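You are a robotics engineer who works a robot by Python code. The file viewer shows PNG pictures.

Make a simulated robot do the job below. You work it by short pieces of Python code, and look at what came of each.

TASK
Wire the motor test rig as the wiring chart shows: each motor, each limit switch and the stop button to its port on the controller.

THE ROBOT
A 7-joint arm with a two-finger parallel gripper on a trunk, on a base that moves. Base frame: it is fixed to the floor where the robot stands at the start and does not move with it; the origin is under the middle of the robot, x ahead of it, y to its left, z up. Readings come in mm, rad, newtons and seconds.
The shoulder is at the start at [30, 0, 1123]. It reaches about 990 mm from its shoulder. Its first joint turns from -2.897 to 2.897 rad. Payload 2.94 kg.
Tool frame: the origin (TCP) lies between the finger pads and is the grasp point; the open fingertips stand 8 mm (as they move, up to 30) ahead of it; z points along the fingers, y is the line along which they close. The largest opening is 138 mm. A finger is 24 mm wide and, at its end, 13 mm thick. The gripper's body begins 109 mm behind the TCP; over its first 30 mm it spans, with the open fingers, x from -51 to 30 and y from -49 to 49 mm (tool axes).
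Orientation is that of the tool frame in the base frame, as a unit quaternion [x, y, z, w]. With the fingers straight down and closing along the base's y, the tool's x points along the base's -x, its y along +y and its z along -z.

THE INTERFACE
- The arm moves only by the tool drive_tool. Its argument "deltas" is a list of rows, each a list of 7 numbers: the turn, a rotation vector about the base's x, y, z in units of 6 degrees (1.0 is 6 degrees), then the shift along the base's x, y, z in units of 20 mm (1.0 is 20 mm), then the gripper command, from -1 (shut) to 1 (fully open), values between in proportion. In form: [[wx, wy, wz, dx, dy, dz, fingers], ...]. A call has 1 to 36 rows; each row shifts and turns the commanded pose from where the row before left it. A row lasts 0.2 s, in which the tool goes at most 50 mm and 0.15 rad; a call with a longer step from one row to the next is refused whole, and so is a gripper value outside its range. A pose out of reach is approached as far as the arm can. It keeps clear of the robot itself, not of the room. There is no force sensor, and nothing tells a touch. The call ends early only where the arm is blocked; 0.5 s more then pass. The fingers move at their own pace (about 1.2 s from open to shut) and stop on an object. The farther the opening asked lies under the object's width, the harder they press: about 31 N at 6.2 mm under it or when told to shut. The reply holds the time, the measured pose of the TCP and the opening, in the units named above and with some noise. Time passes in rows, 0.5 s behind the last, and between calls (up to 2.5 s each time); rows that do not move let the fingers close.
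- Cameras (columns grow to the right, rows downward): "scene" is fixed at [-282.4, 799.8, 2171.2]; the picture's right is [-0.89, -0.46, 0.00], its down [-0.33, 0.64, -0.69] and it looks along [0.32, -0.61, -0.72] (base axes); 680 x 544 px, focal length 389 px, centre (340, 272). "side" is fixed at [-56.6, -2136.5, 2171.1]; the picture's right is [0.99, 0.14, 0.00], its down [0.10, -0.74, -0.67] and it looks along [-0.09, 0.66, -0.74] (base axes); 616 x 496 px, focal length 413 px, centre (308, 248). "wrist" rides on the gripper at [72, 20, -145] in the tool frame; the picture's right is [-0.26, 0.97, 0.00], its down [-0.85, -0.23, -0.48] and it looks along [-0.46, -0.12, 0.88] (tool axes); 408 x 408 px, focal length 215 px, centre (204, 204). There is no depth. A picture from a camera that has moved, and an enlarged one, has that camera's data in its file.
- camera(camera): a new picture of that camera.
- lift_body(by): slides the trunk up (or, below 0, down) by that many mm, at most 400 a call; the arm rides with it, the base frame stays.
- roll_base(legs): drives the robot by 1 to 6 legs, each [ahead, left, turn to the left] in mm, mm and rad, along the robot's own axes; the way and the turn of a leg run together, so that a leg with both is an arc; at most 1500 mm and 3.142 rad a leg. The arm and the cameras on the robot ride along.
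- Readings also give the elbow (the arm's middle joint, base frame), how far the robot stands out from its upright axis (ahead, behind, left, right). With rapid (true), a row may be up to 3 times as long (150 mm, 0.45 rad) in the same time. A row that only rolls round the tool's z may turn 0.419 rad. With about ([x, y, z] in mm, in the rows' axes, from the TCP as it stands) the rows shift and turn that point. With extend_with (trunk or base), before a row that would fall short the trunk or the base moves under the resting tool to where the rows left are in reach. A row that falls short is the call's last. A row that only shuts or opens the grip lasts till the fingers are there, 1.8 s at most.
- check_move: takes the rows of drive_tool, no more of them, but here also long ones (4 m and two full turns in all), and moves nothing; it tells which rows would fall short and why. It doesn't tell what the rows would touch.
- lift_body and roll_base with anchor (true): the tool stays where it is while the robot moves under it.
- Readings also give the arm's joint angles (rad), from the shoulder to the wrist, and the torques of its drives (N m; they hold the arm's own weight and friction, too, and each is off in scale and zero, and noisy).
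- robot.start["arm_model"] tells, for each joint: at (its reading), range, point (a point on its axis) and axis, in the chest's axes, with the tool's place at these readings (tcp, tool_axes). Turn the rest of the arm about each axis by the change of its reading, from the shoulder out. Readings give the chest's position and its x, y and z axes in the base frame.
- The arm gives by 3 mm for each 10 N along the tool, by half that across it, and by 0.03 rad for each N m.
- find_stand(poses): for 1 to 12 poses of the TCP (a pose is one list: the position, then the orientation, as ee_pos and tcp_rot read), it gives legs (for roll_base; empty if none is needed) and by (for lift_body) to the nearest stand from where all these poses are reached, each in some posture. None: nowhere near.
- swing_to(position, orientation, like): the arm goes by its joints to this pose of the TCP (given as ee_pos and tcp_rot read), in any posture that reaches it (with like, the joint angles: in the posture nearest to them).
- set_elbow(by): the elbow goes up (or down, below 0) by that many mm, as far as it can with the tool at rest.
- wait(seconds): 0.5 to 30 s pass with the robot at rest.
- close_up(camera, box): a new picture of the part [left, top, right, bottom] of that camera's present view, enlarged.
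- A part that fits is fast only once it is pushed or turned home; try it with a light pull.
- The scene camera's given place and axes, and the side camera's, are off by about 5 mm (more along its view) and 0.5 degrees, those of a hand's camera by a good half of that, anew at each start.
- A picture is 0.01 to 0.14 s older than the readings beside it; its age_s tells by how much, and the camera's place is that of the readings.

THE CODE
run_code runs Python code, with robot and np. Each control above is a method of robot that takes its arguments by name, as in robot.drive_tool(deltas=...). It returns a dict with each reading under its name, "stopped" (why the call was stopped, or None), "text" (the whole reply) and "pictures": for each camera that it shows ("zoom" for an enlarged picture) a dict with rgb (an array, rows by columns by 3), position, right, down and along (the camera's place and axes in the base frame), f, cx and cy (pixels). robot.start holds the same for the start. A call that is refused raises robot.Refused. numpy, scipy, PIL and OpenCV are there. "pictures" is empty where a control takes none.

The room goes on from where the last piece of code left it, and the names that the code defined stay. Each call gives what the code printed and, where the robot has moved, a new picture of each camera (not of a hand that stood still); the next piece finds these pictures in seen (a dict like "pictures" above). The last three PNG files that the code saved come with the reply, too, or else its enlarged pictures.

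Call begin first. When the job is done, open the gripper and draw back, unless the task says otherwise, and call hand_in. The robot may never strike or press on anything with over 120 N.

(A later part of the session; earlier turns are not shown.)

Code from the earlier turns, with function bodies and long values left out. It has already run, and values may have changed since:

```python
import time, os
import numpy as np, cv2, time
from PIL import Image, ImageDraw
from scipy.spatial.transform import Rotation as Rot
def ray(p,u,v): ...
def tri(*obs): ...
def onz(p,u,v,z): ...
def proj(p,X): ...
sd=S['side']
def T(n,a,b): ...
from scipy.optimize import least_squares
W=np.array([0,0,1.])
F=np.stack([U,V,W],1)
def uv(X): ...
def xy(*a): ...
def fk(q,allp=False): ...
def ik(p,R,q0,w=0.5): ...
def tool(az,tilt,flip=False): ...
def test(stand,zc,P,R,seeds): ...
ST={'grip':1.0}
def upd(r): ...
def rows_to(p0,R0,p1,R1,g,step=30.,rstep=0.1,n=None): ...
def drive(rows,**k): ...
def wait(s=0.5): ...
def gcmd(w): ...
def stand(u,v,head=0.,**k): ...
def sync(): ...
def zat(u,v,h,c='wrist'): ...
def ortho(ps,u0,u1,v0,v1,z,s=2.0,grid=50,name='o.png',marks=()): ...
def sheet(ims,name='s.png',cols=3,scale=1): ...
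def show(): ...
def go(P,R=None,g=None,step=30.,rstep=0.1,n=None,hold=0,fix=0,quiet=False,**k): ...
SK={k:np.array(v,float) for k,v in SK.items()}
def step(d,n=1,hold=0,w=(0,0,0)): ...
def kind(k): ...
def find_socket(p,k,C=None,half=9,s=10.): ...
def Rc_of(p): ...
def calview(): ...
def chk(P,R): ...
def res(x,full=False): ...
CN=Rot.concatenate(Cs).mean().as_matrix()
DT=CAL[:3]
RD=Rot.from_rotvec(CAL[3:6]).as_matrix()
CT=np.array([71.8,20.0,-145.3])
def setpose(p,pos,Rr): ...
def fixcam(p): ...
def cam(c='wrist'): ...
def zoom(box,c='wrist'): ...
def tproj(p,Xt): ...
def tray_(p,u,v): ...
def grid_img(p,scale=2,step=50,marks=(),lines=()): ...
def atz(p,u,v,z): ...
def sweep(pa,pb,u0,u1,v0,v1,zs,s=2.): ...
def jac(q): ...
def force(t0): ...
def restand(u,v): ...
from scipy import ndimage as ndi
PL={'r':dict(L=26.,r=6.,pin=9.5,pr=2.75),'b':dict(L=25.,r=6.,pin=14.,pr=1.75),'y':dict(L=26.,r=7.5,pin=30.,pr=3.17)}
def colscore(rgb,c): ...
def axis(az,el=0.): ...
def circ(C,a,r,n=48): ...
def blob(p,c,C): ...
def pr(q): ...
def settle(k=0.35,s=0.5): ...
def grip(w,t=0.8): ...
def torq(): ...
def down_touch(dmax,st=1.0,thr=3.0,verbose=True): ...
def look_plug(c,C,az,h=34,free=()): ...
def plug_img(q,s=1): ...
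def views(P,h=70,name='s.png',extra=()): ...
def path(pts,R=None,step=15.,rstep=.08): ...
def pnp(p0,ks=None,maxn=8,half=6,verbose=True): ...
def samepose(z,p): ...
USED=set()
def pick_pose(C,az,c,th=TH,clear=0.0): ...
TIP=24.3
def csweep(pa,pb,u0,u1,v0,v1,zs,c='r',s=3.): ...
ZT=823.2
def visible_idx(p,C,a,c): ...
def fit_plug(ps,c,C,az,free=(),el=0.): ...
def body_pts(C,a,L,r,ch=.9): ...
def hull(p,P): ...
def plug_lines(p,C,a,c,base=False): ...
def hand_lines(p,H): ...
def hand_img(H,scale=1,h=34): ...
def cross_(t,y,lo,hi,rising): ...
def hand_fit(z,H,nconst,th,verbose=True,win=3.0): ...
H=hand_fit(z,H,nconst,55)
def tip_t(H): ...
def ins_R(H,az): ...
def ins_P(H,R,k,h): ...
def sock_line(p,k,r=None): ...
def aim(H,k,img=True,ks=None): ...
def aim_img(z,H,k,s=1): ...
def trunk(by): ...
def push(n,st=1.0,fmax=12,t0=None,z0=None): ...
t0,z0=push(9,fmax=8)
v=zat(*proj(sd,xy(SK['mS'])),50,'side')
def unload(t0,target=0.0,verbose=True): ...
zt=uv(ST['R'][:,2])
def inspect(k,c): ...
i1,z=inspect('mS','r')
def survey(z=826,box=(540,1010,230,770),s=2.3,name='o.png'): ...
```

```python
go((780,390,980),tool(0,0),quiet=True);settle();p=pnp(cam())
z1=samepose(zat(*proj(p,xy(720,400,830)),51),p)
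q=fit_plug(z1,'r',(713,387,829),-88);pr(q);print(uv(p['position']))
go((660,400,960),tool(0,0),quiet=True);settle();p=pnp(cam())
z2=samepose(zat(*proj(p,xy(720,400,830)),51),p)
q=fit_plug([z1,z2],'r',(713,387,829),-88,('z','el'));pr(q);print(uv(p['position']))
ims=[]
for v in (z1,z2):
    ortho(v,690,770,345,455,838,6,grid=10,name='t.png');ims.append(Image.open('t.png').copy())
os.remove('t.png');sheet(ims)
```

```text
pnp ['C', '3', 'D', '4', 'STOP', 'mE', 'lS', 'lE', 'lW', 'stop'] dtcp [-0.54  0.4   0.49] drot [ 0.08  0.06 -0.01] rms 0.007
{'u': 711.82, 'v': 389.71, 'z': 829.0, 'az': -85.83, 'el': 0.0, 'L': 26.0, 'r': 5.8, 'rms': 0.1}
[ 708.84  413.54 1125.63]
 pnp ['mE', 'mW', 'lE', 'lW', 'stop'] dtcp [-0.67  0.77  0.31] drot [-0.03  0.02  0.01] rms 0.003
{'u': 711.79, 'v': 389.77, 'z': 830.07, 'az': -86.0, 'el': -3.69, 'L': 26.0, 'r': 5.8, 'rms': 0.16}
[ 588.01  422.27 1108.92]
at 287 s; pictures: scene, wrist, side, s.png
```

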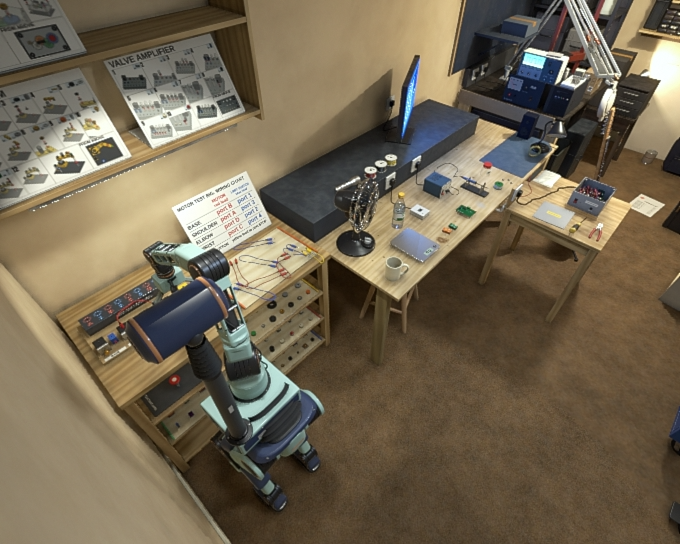

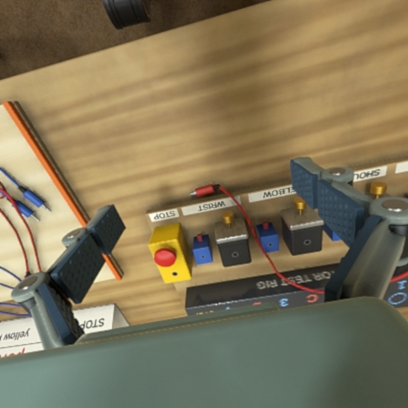

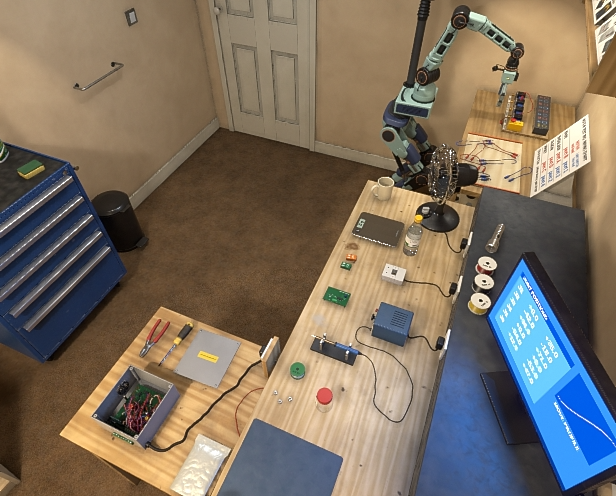

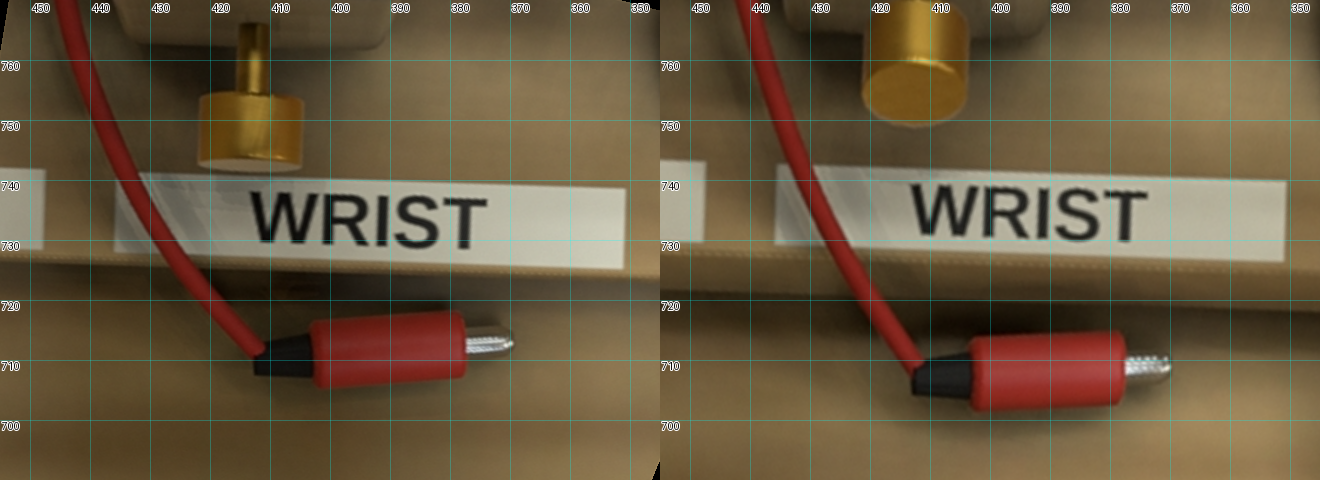

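```python
go((707,390.5,900),tool(4,0),g=gcmd(64),quiet=True);settle(s=1.2)
go((707,390.5,862),step=8,quiet=True);settle();show();za=zat(204,190,68)
hit,f=down_touch(20,1.5)
step((0,0,3.5));wait(.5);zb=zat(204,190,68);show()
sheet([za,zb])
```

```text
t 291.6 uv [709.19 389.42 862.3 ] tilt 0.1 az 98.7 w 63.4 q [ 0.47  0.5   0.51  1.81 -0.3   0.91  0.1 ] elb [ 413.92  346.61 1324.1 ] chest [ 197.92  422.99 1022.9 ]
 touch [(860.6, 860.4, -0.4), (859.1, 860.4, -0.9), (857.6, 858.1, -0.4), (856.1, 857.4, -0.6), (854.6, 853.9, -0.2), (853.1, 854.0, -0.7), (851.6, 853.4, -0.3), (850.1, 850.3, -0.1), (848.6, 850.7, -0.1), (847.1, 849.1, -1.0), (845.6, 848.9, -5.0)]
t 303.3 uv [706.7 388.2 849.6] tilt 0.2 az 53.7 w 63.8 q [ 0.46  0.52  0.49  1.82 -0.31  0.88  0.11] elb [ 421.41  348.4  1320.3 ] chest [ 197.92  422.99 1022.9 ]
at 303 s; pictures: scene, wrist, side, s.png
```

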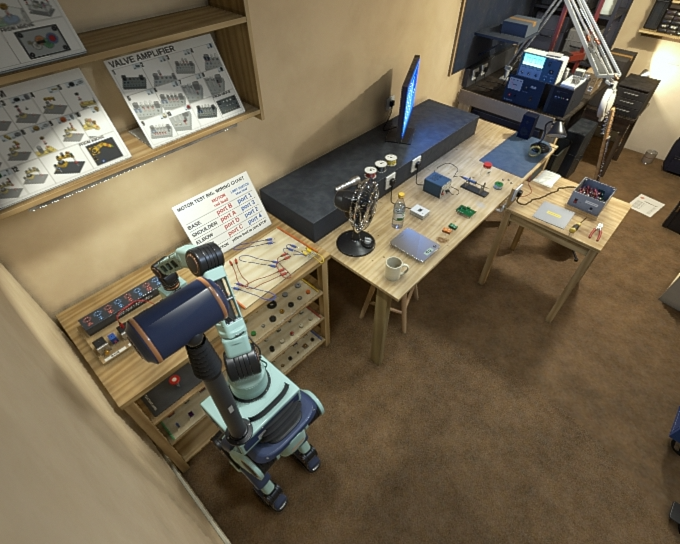

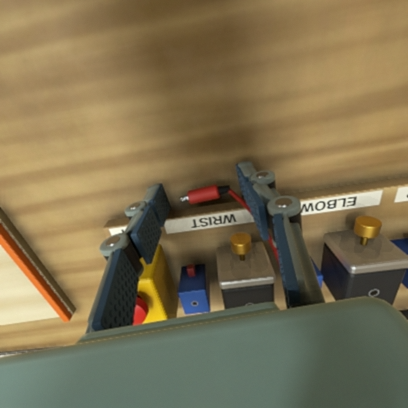

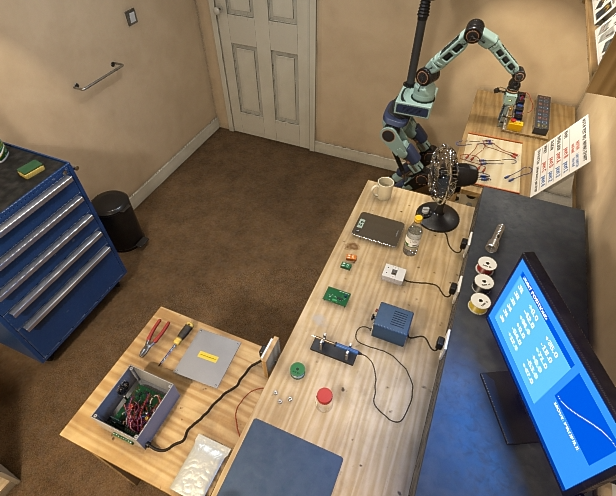

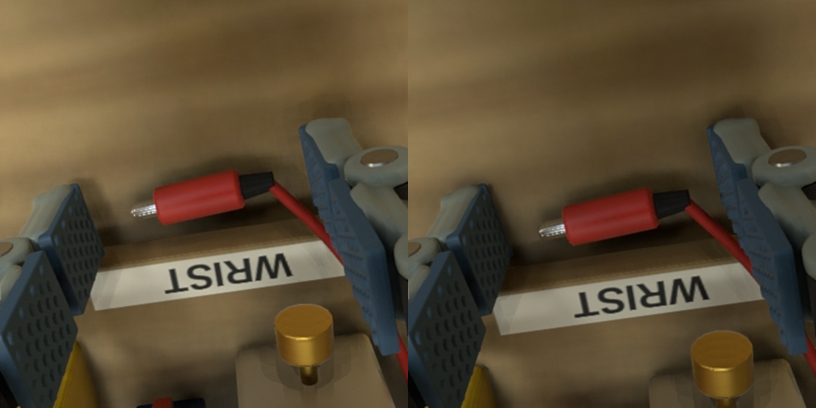

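```python
step((1.5,2.5,0));wait(.5)
print(grip(52,.6));za=zat(204,190,68)
print(grip(41.5,.8));zb=zat(204,190,68)
step((-6,0,8),n=2);step((0,0,30),n=4);wait(.5);zc=zat(204,190,68);show()
sheet([za,zb,zc])
```

```text
51.5
45.2
t 309.4 uv [701.33 392.16 887.2 ] tilt 0.2 az 53.7 w 45.2 q [ 0.5   0.45  0.55  1.8  -0.28  0.96  0.09] elb [ 400.36  351.27 1335.1 ] chest [ 197.92  422.99 1022.8 ]
at 310 s; pictures: scene, wrist, side, s.png
```

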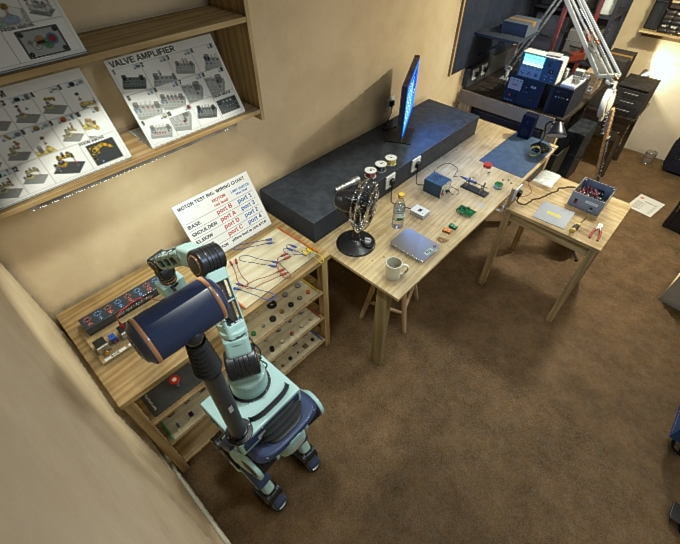

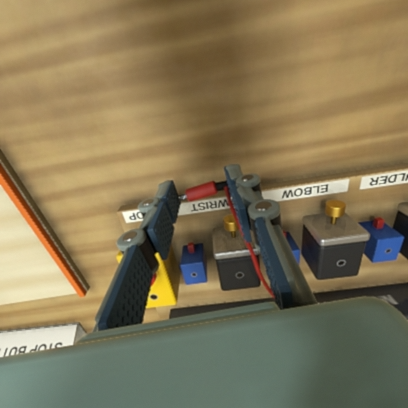

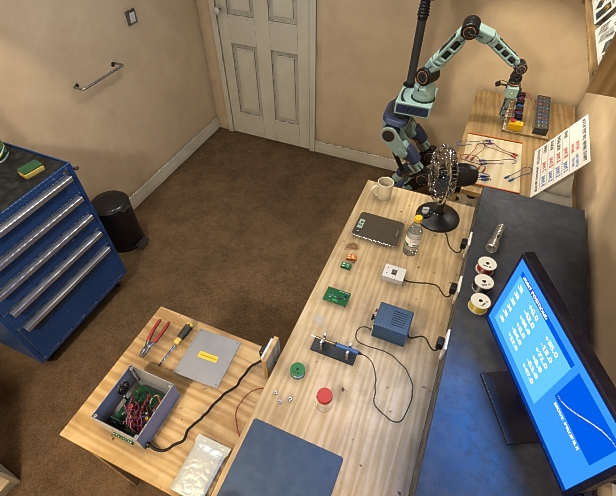

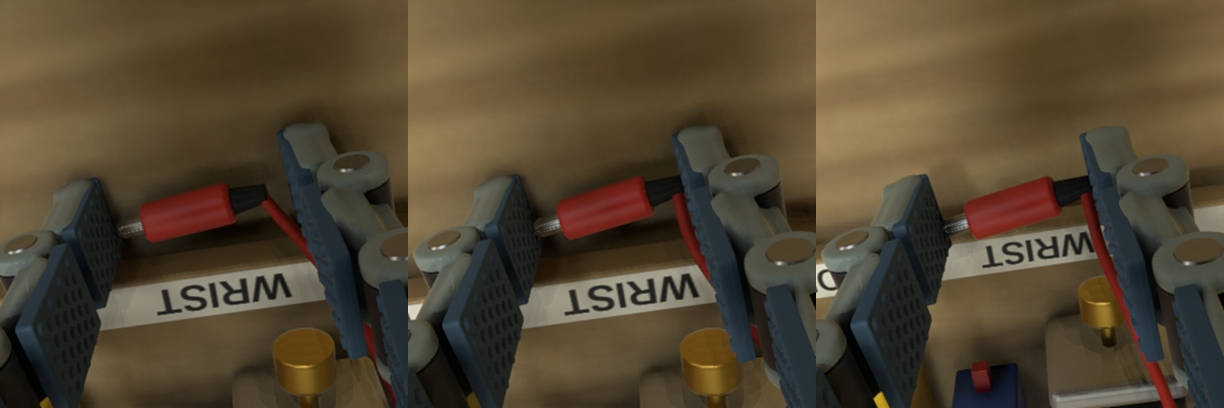

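```python
path([(700,410,950),(680,450,980),(630,450,930),(625,435,862)],step=10);settle();show()
hit,f=down_touch(18,1.5,verbose=False);show()
step((0,0,2));grip(70,.8);step((0,0,30),n=3);grip(138,.5);go((660,480,1020),tool(0,0),quiet=True);settle()
p=survey()
```

```text
t 316.1 uv [624.31 434.96 863.5 ] tilt 0.2 az 53.7 w 45.2 q [ 0.49  0.3   0.59  2.1  -0.23  0.79  0.17] elb [ 359.56  374.69 1356.6 ] chest [ 197.92  422.99 1022.5 ]
t 327.1 uv [623.25 433.37 850.6 ] tilt 0.2 az -36.4 w 45.2 q [ 0.47  0.33  0.57  2.12 -0.26  0.76  0.2 ] elb [ 365.75  374.22 1353.9 ] chest [ 197.63  422.92 1022.6 ]
at 334 s; pictures: scene, wrist, side, o.png
```

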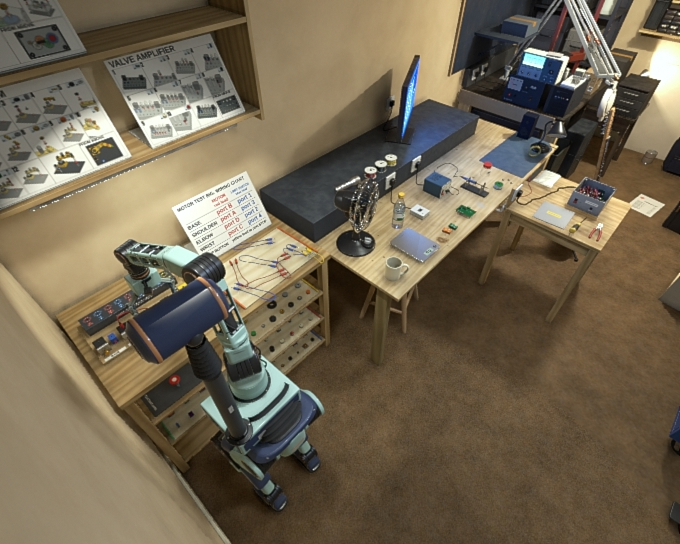

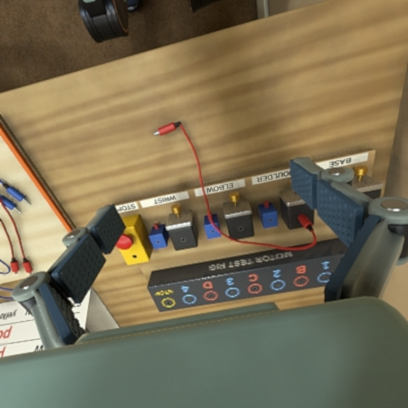

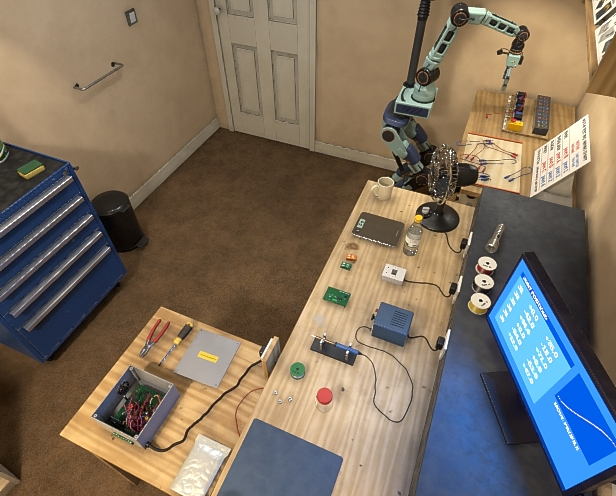

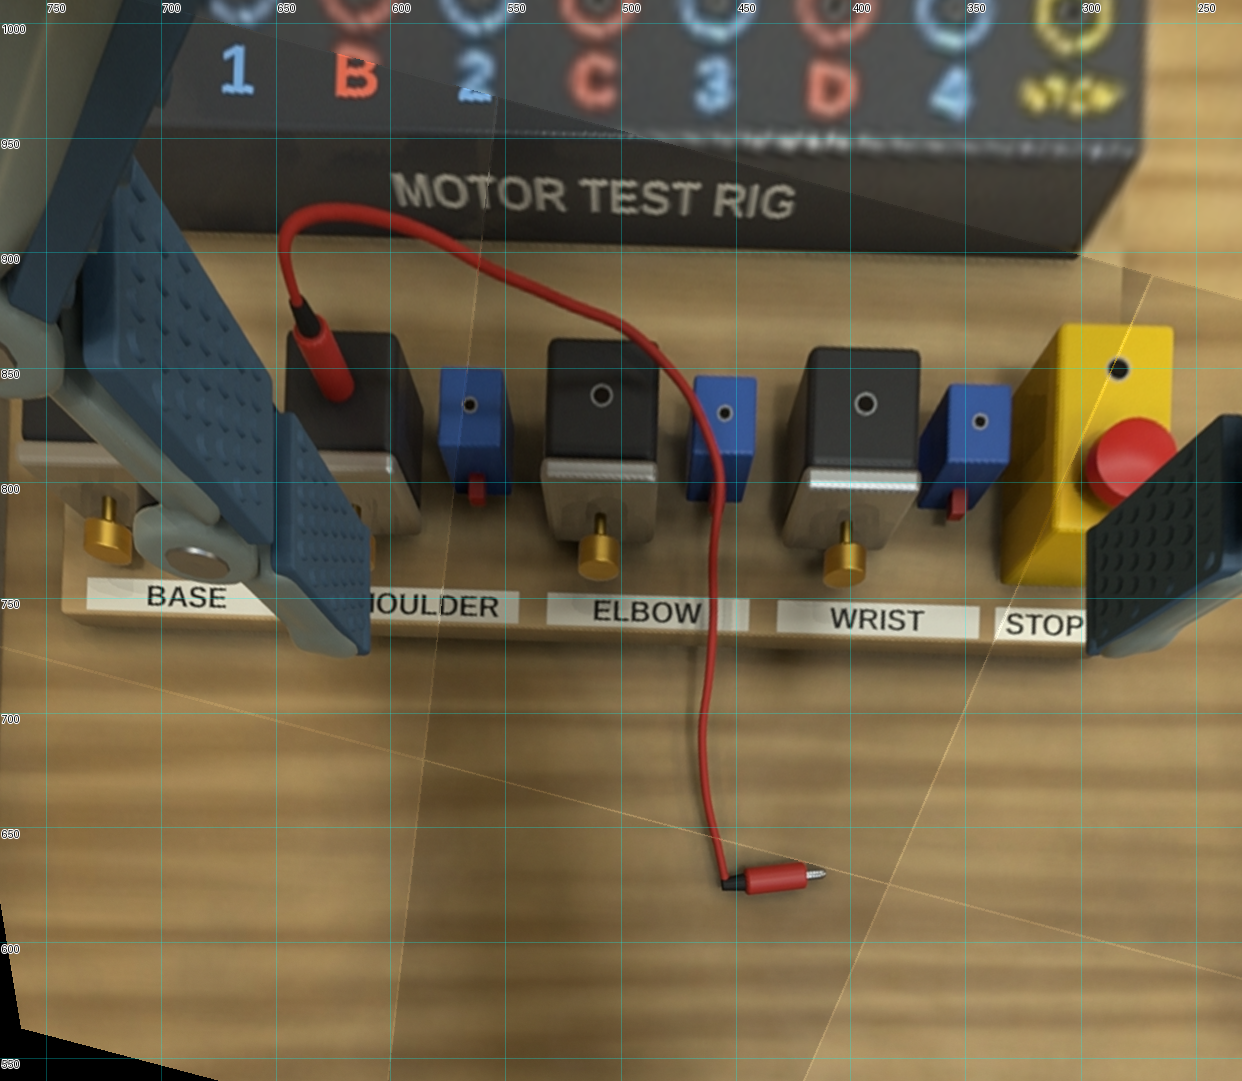

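```python
lib14 = r'''
def pick_pose(C,az,c,th=55.,margin=3.8):
    d=PL[c];a=axis(az);R=tool(az,th,True);Rf=F.T@R
    a0=-margin-24*np.cos(np.radians(th))
    corner=np.array(C)+a*(d['L']/2+a0)+np.array([0,0,-d['r']])
    return corner-Rf@np.array([-12,0,TIP]),R
def margin_of(H): return float(H['C']@H['a']+PL[H['c']]['L']/2-np.array([12,0,TIP])@H['a'])
def pre_fit(c,C,az,th,verbose=False):
    q=look_plug(c,C,az);z=q['im'];t_=np.radians(th);n=C[2]-uv(z['tcp'])[2]
    a0=np.array([np.cos(t_),0,np.sin(t_)])
    H=hand_fit(z,dict(C=q['Ct'],a=a0,c=c),n,th,verbose);H['C'][1]=q['Ct'][1];H['q']=q;return H
def tilt_pick(c,C,az,th=55.,zt=None,wopen=26,margin=3.8,hover=70):
    d=PL[c];C=np.array([C[0],C[1],(zt or ZT)+d['r']+.2]);P,R=pick_pose(C,az,c,th,margin);t_=np.radians(th);a0=np.array([np.cos(t_),0,np.sin(t_)])
    want=np.array([12,0,TIP])@a0+margin-d['L']/2
    r=go(P+[0,0,hover],R,g=gcmd(wopen),step=20,quiet=True)
    if r['stopped']: return None
    settle();go(P+[0,0,16],R,step=10,quiet=True);settle()
    H=pre_fit(c,C,az,th);q=H['q'];daz=(q['az']-az+180)%360-180
    sh=uv(ST['R']@(a0*(H['C']@a0-want)+np.array([0,H['C'][1],0])));print(' hover: daz %.1f shift'%daz,sh,'rms %.2f'%q['rms'])
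    if np.linalg.norm(sh)>7 or abs(daz)>8: sheet([plug_img(q)]);print(' plug not where expected');return None
    step([sh[0],sh[1],P[2]+4-uv(q['im']['tcp'])[2]],n=2);wait(.5)
    for tr in range(3):
        hit,f=down_touch(9,verbose=False);step((0,0,1.8));wait(.5)
        H=pre_fit(c,C,az,th);ea=H['C']@a0-want;print(' down: hit',hit,'z %.1f (plan %.1f) along %.1f side %.1f pitch %.1f'%(uv(ST['p'])[2],P[2],ea,H['C'][1],np.degrees(np.arcsin(H['a']@[np.sin(t_),0,-np.cos(t_)]))))
        if abs(ea)<1.3 and abs(H['C'][1])<2.5: break
        if tr<2: sh=uv(ST['R']@(a0*ea+np.array([0,H['C'][1],0])));step((0,0,2));step([sh[0],sh[1],0]);wait(.5)
    im0=grid_img(H['q']['im'],1,0,lines=hand_lines(H['q']['im'],H))
    w=grip(0,1.0);H['C'][1]=0
    n=d['r']+.3+(np.array([-12,0,TIP])@[np.sin(t_),0,-np.cos(t_)]) if hit else H['n']
    print(' width',w,'n by touch %.1f by pose %.1f'%(n,H['n']));n=(n+H['n'])/2
    step((0,0,30),n=3);wait(.5);z,_=hand_img(H);H=hand_fit(z,H,n,th);print(' margin %.1f'%margin_of(H))
    sheet([im0,grid_img(z,1,0,lines=hand_lines(z,H))]);return H
def top_look(c,C,az,h=960):
    """hand upright above the plug, camera on the pin side"""
    r=go((C[0],C[1],h),tool(az,0,True),g=gcmd(40),quiet=True);settle(s=.8)
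    q=look_plug(c,[C[0],C[1],C[2] if len(C)>2 else ZT+PL[c]['r']+.2],az);pr(q);return q
'''
open('lib14.py','w').write(lib14); exec(lib14)
q=top_look('r',(628,432),-85);show()
P,R=pick_pose(q['C'],q['az'],'r');print(chk(P+[0,0,70],R)['text'])
H=tilt_pick('r',q['C'],q['az']);show()
```

```text
{'u': 626.57, 'v': 433.78, 'z': 829.2, 'az': -83.43, 'el': 0.0, 'L': 26.0, 'r': 5.8, 'rms': 0.12}
t 338.4 uv [625.34 431.09 960.2 ] tilt 0.3 az 27.6 w 40.0 q [ 0.69  0.17  0.78  1.97 -0.13  1.06 -1.51] elb [ 310.47  389.44 1372.6 ] chest [ 197.92  422.99 1022.8 ]
every row is in reach
 hover: daz 0.2 shift [2.23 4.22 0.01] rms 0.31
 down: hit True z 847.3 (plan 847.2) along 0.9 side 0.9 pitch -1.0
 width 11.8 n by touch -17.7 by pose -18.7
 hand C [-4.77  0.   24.91] pitch 3.7 res [ 0.06 -0.87  0.79] edge [13.2  4.   1.4]
 margin 3.0
t 352.7 uv [624.04 454.95 876.5 ] tilt 55.0 az -83.3 w 11.8 q [-0.1   0.68  0.62  1.97 -1.08  1.56 -0.35] elb [ 474.39  467.87 1286.1 ] chest [ 198.34  422.99 1023.1 ]
at 353 s; pictures: scene, wrist, side, s.png
```

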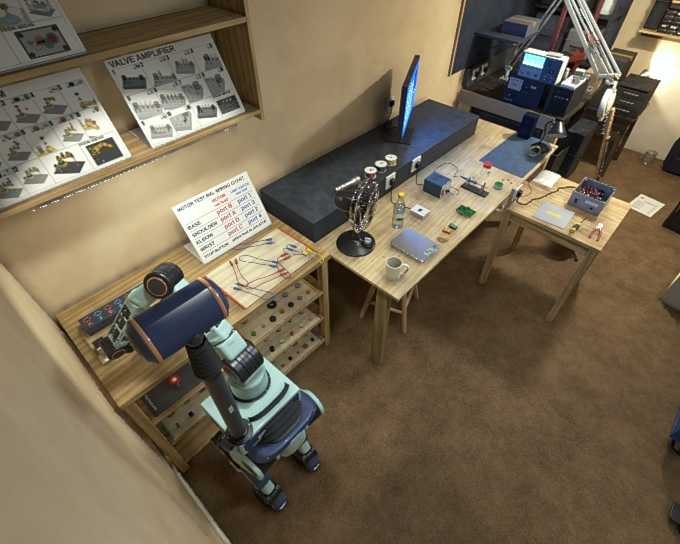

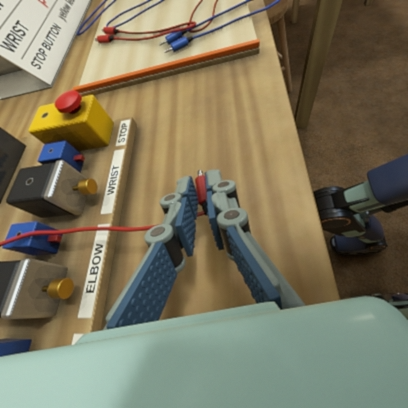

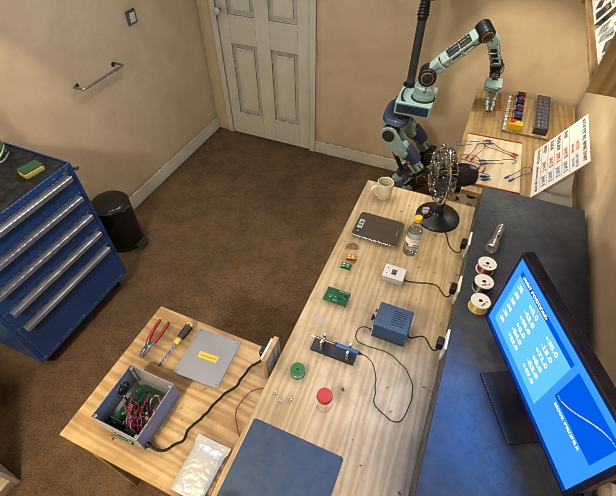

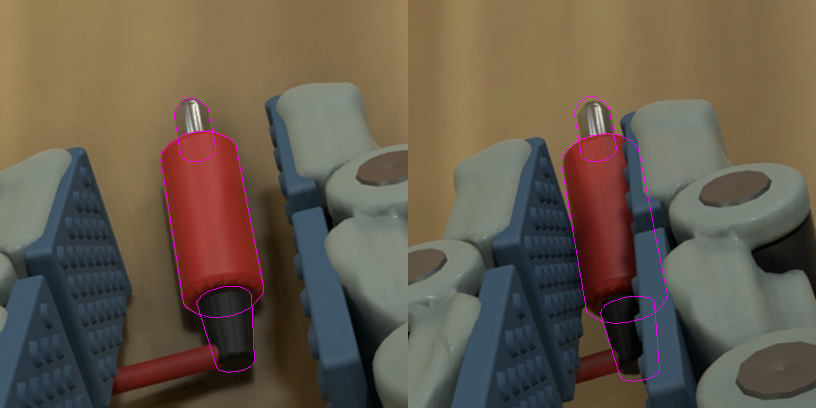

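```python
lib15 = r'''
DZ=2.2
def upd(r):
    if 'ee_pos' in r:
        ST['r']=r;ST['R']=Rot.from_quat(r['tcp_rot']).as_matrix();ST['p']=np.array(r['ee_pos'],float)+DZ*(ST['R'][:,2]+W)
        if 'joint angles' in r: ST['q']=np.array(r['joint angles'])
    if r.get('stopped'): print('STOPPED:',r['stopped'])
    return r
def fixcam(p):
    Rc=Rc_of(p);Rt=Rc@CN.T
    pos=np.array(p['position'],float)+DZ*(Rt[:,2]+W);alt=ST['p']+Rt@CT
    if np.linalg.norm(alt-pos)<4: pos=(pos+alt)/2
    return setpose(p,pos+Rc@DT,Rc@RD)
def rows_to(p0,R0,p1,R1,g,step=30.,rstep=0.1,n=None):
    d=np.array(p1,float)-p0-DZ*(R1[:,2]-R0[:,2]);w=Rot.from_matrix(R1@R0.T).as_rotvec()
    if n is None: n=max(1,int(np.ceil(max(np.linalg.norm(d)/step,np.linalg.norm(w)/rstep))))
    return [[*map(float,w/n/np.radians(6)),*map(float,d/n/20),float(g)] for _ in range(n)]
def hand_fit(z,H,nconst,th,verbose=True,win=2.5,prior=None):
    c=H['c'];d=PL[c];L=d['L'];t_=np.radians(th);n=np.array([np.sin(t_),0,-np.cos(t_)]);a0=np.array([np.cos(t_),0,np.sin(t_)])
    A=z['rgb'].astype(np.float32)
    ch={'r':A[...,0]-A[...,1],'b':A[...,2]-A[...,0],'y':(A[...,0]+A[...,1])/2-A[...,2]*1.5}[c]
    x=np.array([H['C']@a0,np.arcsin(H['a']@n)]);y=H['C'][1];pr0=x[1] if prior is None else np.radians(prior)
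    def mk(x): return a0*x[0]+n*nconst+np.array([0,y,0]),a0*np.cos(x[1])+n*np.sin(x[1])
    for it in range(3):
        C,a=mk(x);p0=tproj(z,C);e=tproj(z,C+a*10)-p0;ppm=z['f']/((z['tcp']+z['Rt']@C-z['position'])@z['along']);e/=np.linalg.norm(e);l=np.array([-e[1],e[0]])
        t=np.arange(-34*ppm,34*ppm,.5)
        def prof(im,offs): return np.mean([ndi.map_coordinates(im,(p0+np.outer(t,e)+l*o*ppm-.5).T[::-1],order=1,mode='nearest') for o in offs],0)
        def pred(x):
            C,a=mk(x);s=lambda P:((tproj(z,P)-p0)@e).max()
            return np.array([s(body_pts(C,a,L,d['r'])),s(circ(C-a*L/2,a,d.get('rr',3.9))),s(circ(C-a*(L/2+10),a,1.75))])
        pc=prof(ch,(-.6,-.3,0,.3));m=pred(x);w=win*ppm
        ob=[cross_(t,pc,m[0]-w,m[0]+w,False),cross_(t,pc,m[1]-w,m[1]+w,True),cross_(t,pc,m[2]-w,m[2]+w,False)]
        o=np.array([b[0] for b in ob]);wt=np.array([min(1,b[1]/4.) if b[1]>1.5 else 0. for b in ob]);o=np.where(wt>0,o,m)
        if abs((o[2]-o[1])-(m[2]-m[1]))/ppm>0.6: wt[2]=0
        s=least_squares(lambda x:np.r_[wt*(pred(x)-o)/ppm,0.03*np.degrees(x[1]-pr0)],x);x=s.x
    C,a=mk(x)
    if verbose: print(' hand C',C,'pitch %.1f'%np.degrees(x[1]),'res',s.fun[:3],'edge',np.round([b[1] for b in ob],1),'wt',wt)
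    return dict(C=C,a=a,c=c,n=nconst,th=th)
'''
open('lib15.py','w').write(lib15); exec(lib15)
ST['pc']=ST['pc']+DZ*(ST['Rc'][:,2]+W);settle()
z,_=hand_img(H);H['a']=np.array([np.cos(np.radians(55)),0,np.sin(np.radians(55))]);H=hand_fit(z,H,-19.2,55);i0=grid_img(z,1,0,lines=hand_lines(z,H));print(margin_of(H))
R=ins_R(H,70)
go((650,470,1020),step=15,quiet=True)
print(chk((720,520,1040),R)['text'])
go((720,520,1040),R,step=15,rstep=.08,quiet=True);show()
print(chk(ins_P(H,R,'A',10),R)['text'])
v=zat(*proj(sd,xy(780,560,930)),50,'side');sheet([i0,v])
```

```text
hand C [-5.1   0.   26.19] pitch 0.4 res [-0.  0. -0.] edge [13.8  4.3  1.4] wt [1. 1. 0.]
4.642962463668635
every row is in reach
t 360.4 uv [ 722.03  521.42 1041.2 ] tilt 35.2 az 70.0 w 11.8 q [ 0.87  0.31  0.92  1.76  0.4   1.   -1.41] elb [ 332.69  343.97 1359.3 ] chest [ 198.34  422.99 1023.4 ]
every row is in reach
at 360 s; pictures: scene, wrist, side, s.png
```

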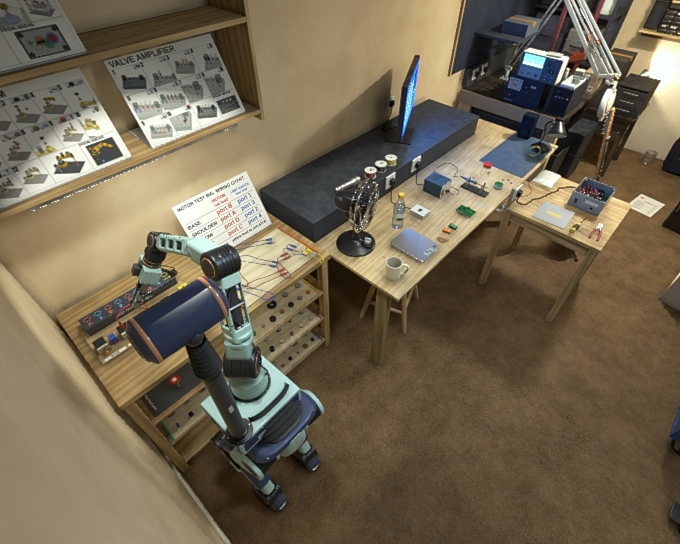

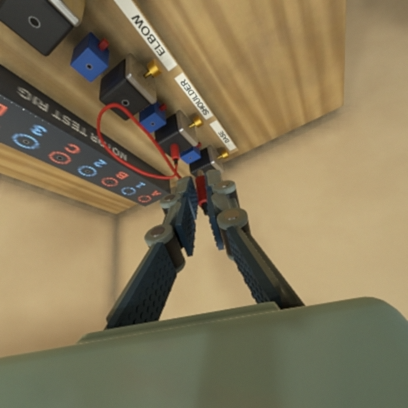

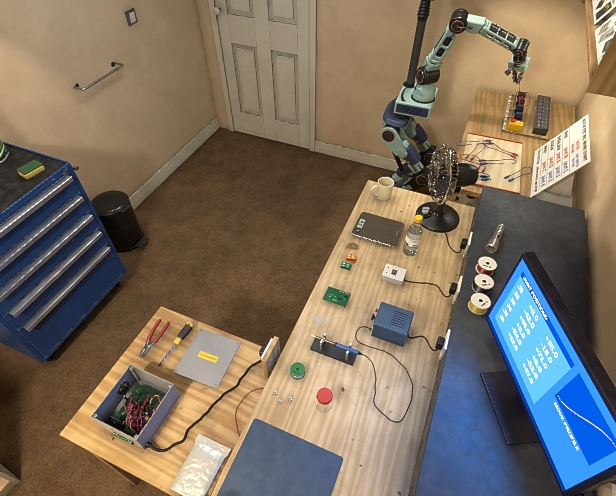

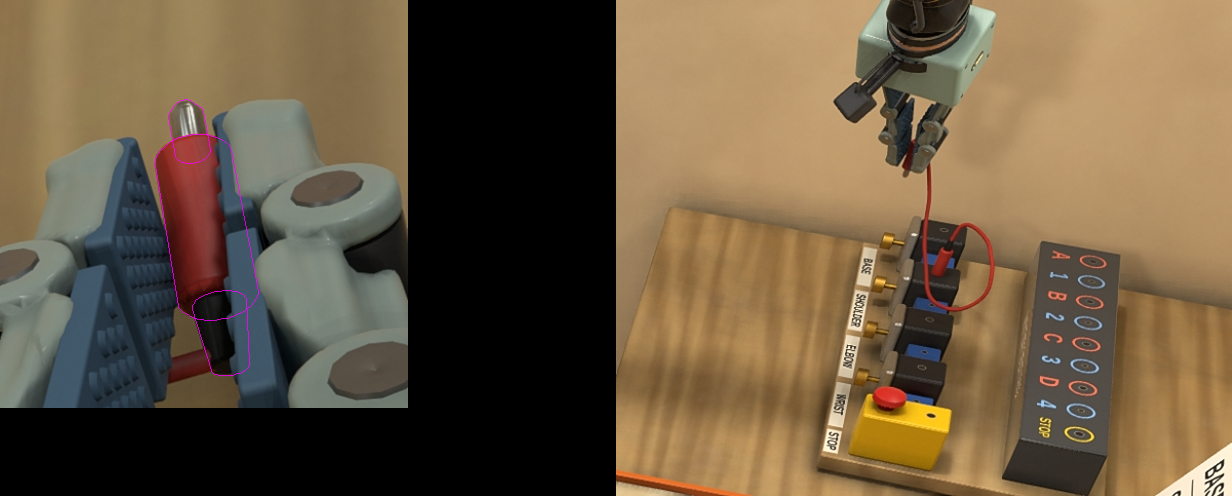

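```python
PA=ins_P(H,R,'A',35)
path([(860,580,1080),(900,690,1040),PA+[0,10,30],PA],step=12);settle(s=1.);show()
e,a,z=aim(H,'A')
v=zat(*proj(sd,xy(860,600,900)),40,'side');sheet([aim_img(z,H,'A'),v])
```

```text
t 368.6 uv [938.01 661.41 963.3 ] tilt 35.3 az 70.2 w 11.8 q [ 0.1   1.01  0.65  0.79 -0.02  1.1  -1.03] elb [ 550.86  410.64 1191.6 ] chest [ 198.34  422.99 1023.4 ]
 tip-socket [ 1.68 -1.84 38.01] lean [ 0.04 -0.09] pnp shift [ 0.64 -0.79 -0.19]
at 369 s; pictures: scene, wrist, side, s.png
```

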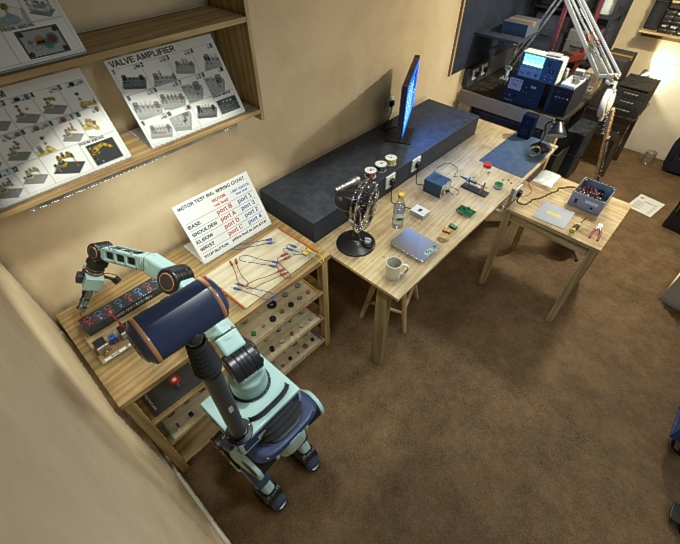

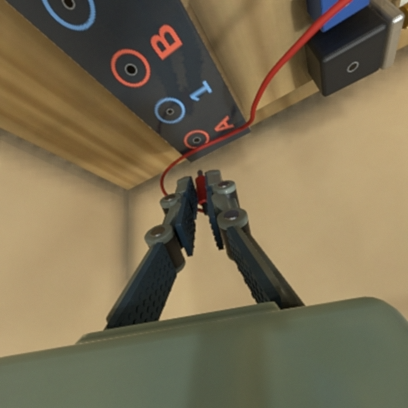

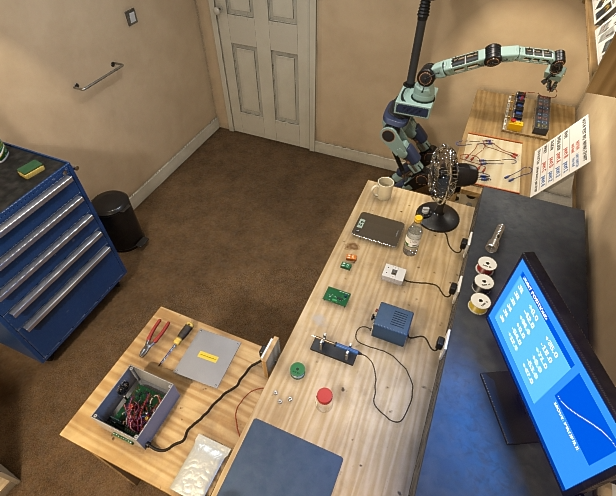

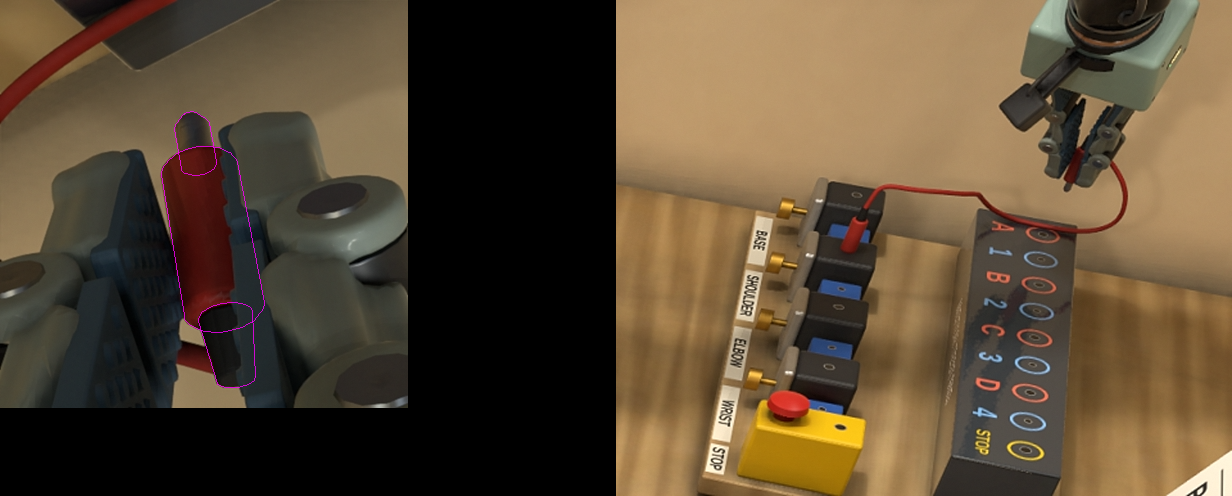

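```python
step(-e+[0,0,4],n=5);wait(.7)
e,a,z=aim(H,'A');z2=zat(200,170,68)
v=zat(*proj(sd,xy(900,660,900)),40,'side');sheet([aim_img(z,H,'A'),z2,v],cols=2)
```

```text
tip-socket [ 0.86 -0.06  4.54] lean [-0.02  0.06] pnp shift [ 0.11 -1.34  0.6 ]
at 371 s; pictures: scene, wrist, side, s.png
```

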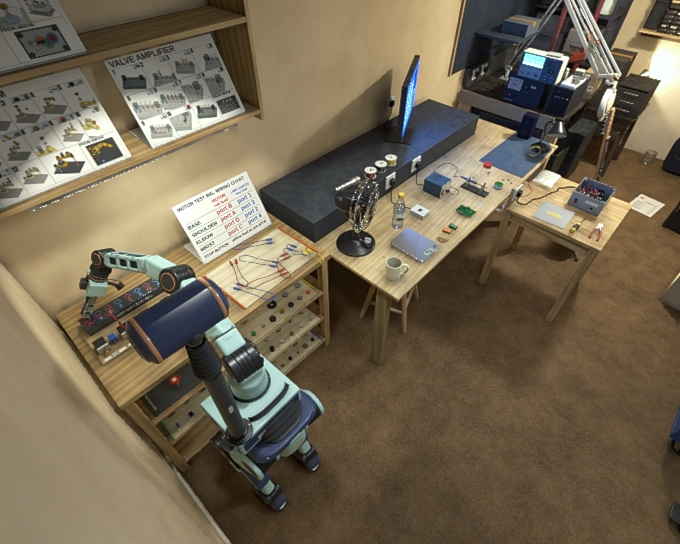

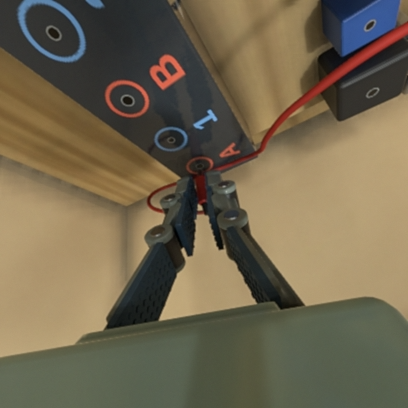

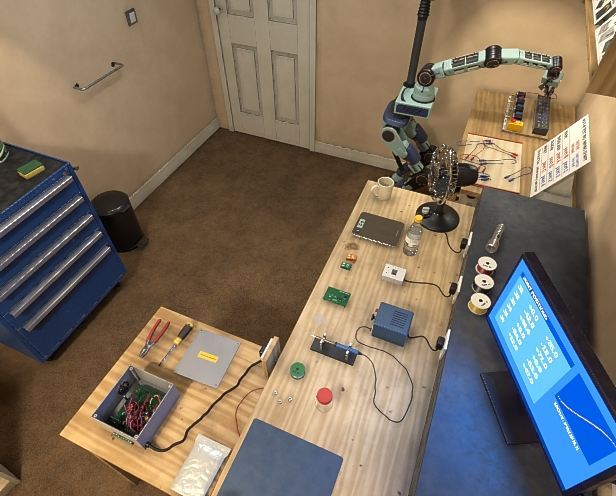

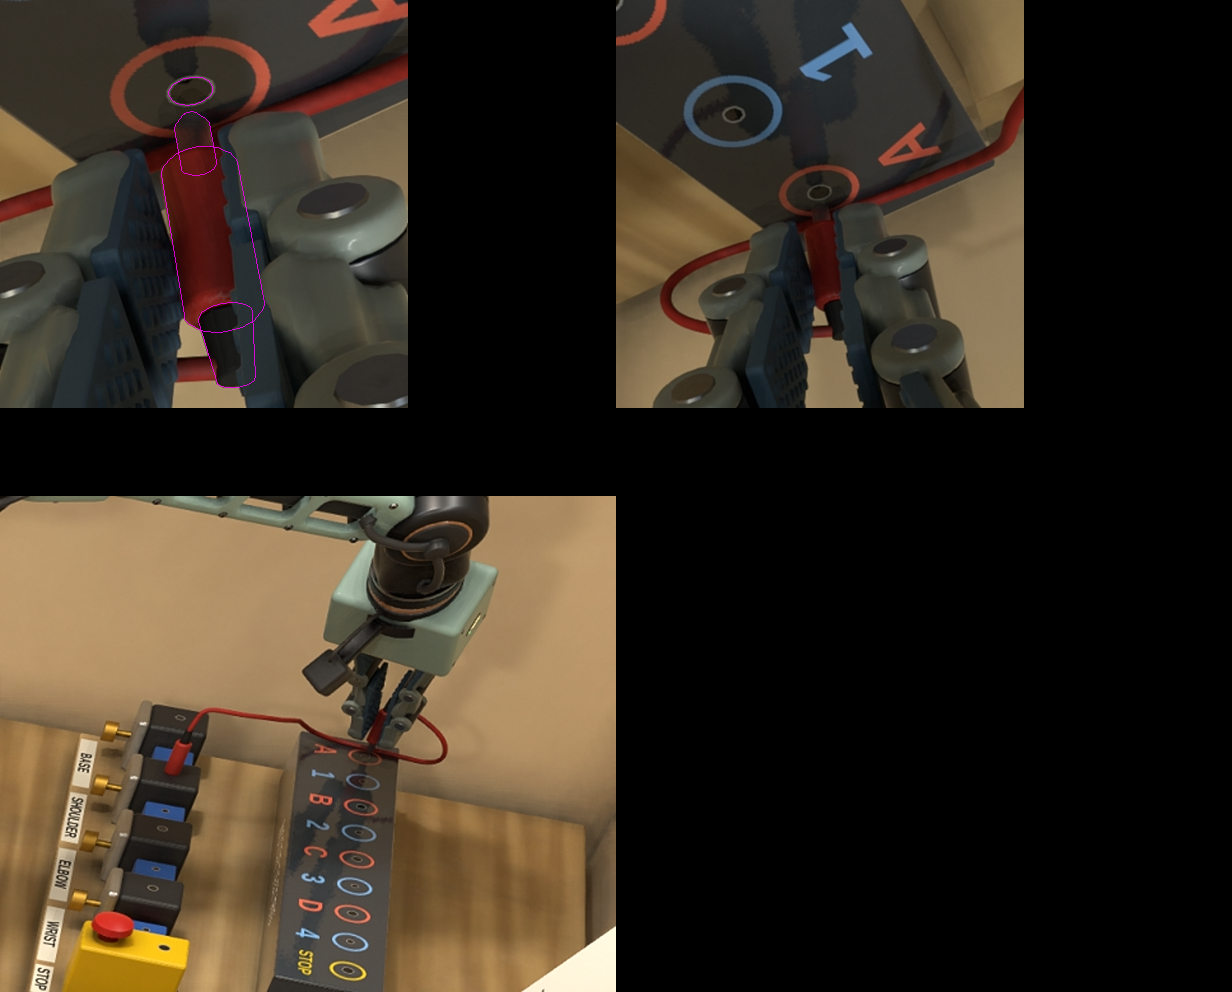

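```python
lib16 = r'''
def push(n,st=1.0,fmax=12,t0=None,z0=None):
    t0=torq() if t0 is None else t0;z0=uv(ST['p']) if z0 is None else z0;log=[]
    for i in range(n):
        r=step((0,0,-st));wait(.5);f=force(t0);log.append('%.1f/%.1f'%(z0[2]-uv(ST['p'])[2],-f[2]))
        if f[2]<-fmax or r['stopped']: break
    print('  down/force',' '.join(log),'F',f);return t0,z0,f
def centre(H,k,h=2.0,tol=.6,n=6):
    for i in range(n):
        e,a,z=aim(H,k)
        if np.hypot(*e[:2])<tol and e[2]<h+1.5: break
        if i<n-1: step([-e[0]*.7,-e[1]*.7,(h-e[2])*.8]);wait(.6)
    return e,z
def enter(H,k,h=2.0,tol=.6):
    e,z=centre(H,k,h,tol);i0=aim_img(z,H,k)
    t0,z0,f=push(int(e[2]+7),fmax=5.5);ST['t0']=t0;ST['z0']=z0
    e,a,z=aim(H,k);sheet([i0,aim_img(z,H,k)]);return e
def home(H,k,fmax=20,n=40,st=1.5):
    push(n,st,fmax,ST['t0'],ST['z0']);e,a,z=aim(H,k);return e,z
def release(H,k,w=24,back=35):
    t0=ST['t0'];unload(t0,0,False);unload(t0,3.5);e,a,z=aim(H,k)
    unload(t0,-2,False);grip(w);USED.add(k)
    zt=uv(ST['R'][:,2]);step(-zt*back,n=4);wait(.5);return inspect(k,H['c'])
'''
open('lib16.py','w').write(lib16); exec(lib16)
e=enter(H,'A')
```

```text
tip-socket [ 0.86 -0.06  4.54] lean [-0.02  0.06] pnp shift [ 0.11 -1.34  0.6 ]
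 tip-socket [-0.2   1.53  1.76] lean [-0.07 -0.06] pnp shift [ 0.99  0.49 -0.74]
 tip-socket [-0.19  1.53  1.82] lean [-0.06 -0.06] pnp shift [ 1.    0.49 -0.68]
 tip-socket [ 0.64 -1.48  2.36] lean [-0.06 -0.04] pnp shift [-0.04 -1.23  0.16]
 tip-socket [-0.19 -0.05  0.87] lean [-0.13 -0.03] pnp shift [-0.9  -0.25  0.98]
  down/force -1.6/-0.8 -1.3/0.0 0.7/1.8 0.7/2.1 1.4/3.0 1.8/3.8 1.8/3.8 F [-2.83  1.61 -3.77]
 tip-socket [-0.75 -0.08 -2.34] lean [0.34 0.02] pnp shift [ 0.24 -1.43 -0.52]
at 381 s; pictures: scene, wrist, side, s.png
```

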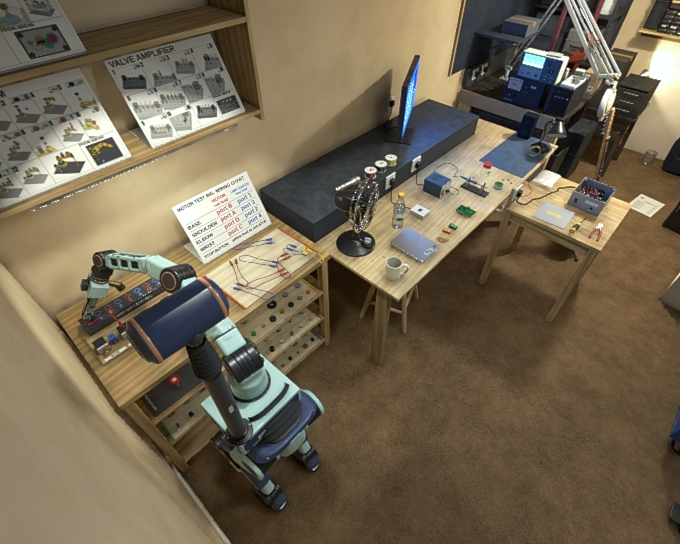

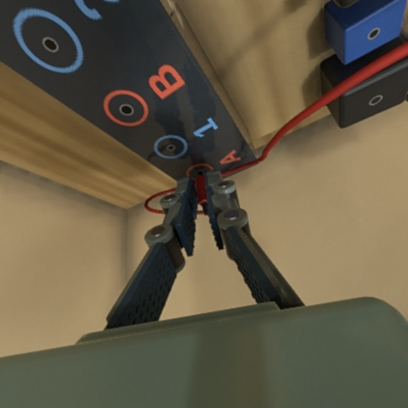

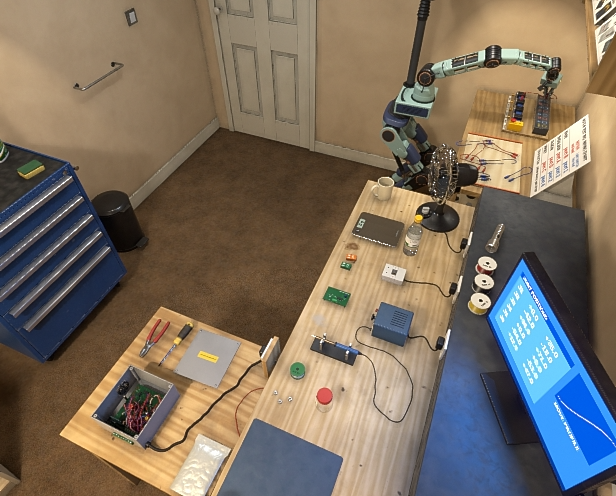

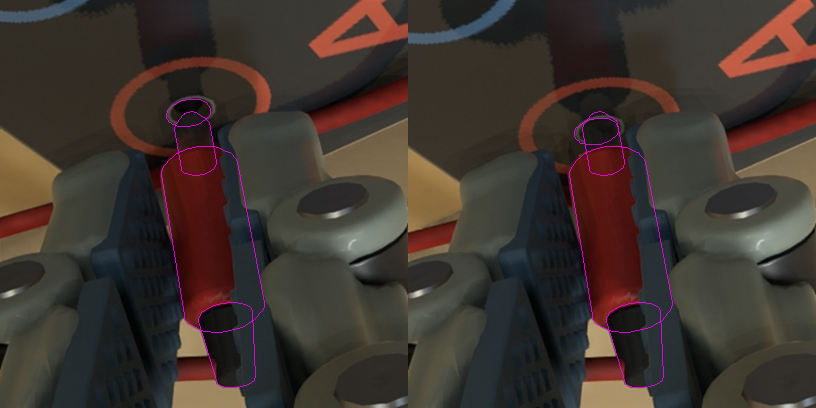

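```python
p=pnp(cam())
e,z=home(H,'A');i0=aim_img(z,H,'A')
if e[2]<-8.2:
    i1,z1=release(H,'A');sheet([i0,i1,z1])
else: sheet([i0])
```

```text
pnp ['mB'] dtcp [-0.96 -0.91 -0.94] drot [-0.05  0.01  0.04] rms 0.000
  down/force 3.4/5.2 4.4/7.5 4.7/8.1 3.9/9.9 4.3/10.9 9.9/9.1 9.9/10.0 9.9/11.5 10.0/13.9 10.0/15.6 10.1/17.9 10.2/19.2 10.3/21.8 F [  1.07   2.75 -21.82]
 tip-socket [-0.09 -0.27 -9.03] lean [0.88 1.12] pnp shift [-0.53 -0.85  0.85]
  F [-0.4  -2.82  3.71] meas [935.97 663.08 916.51]
 tip-socket [-0.46  0.17 -9.49] lean [-0.18  0.06] pnp shift [ 0.74 -0.58 -0.91]
at 403 s; pictures: scene, wrist, side, s.png
```

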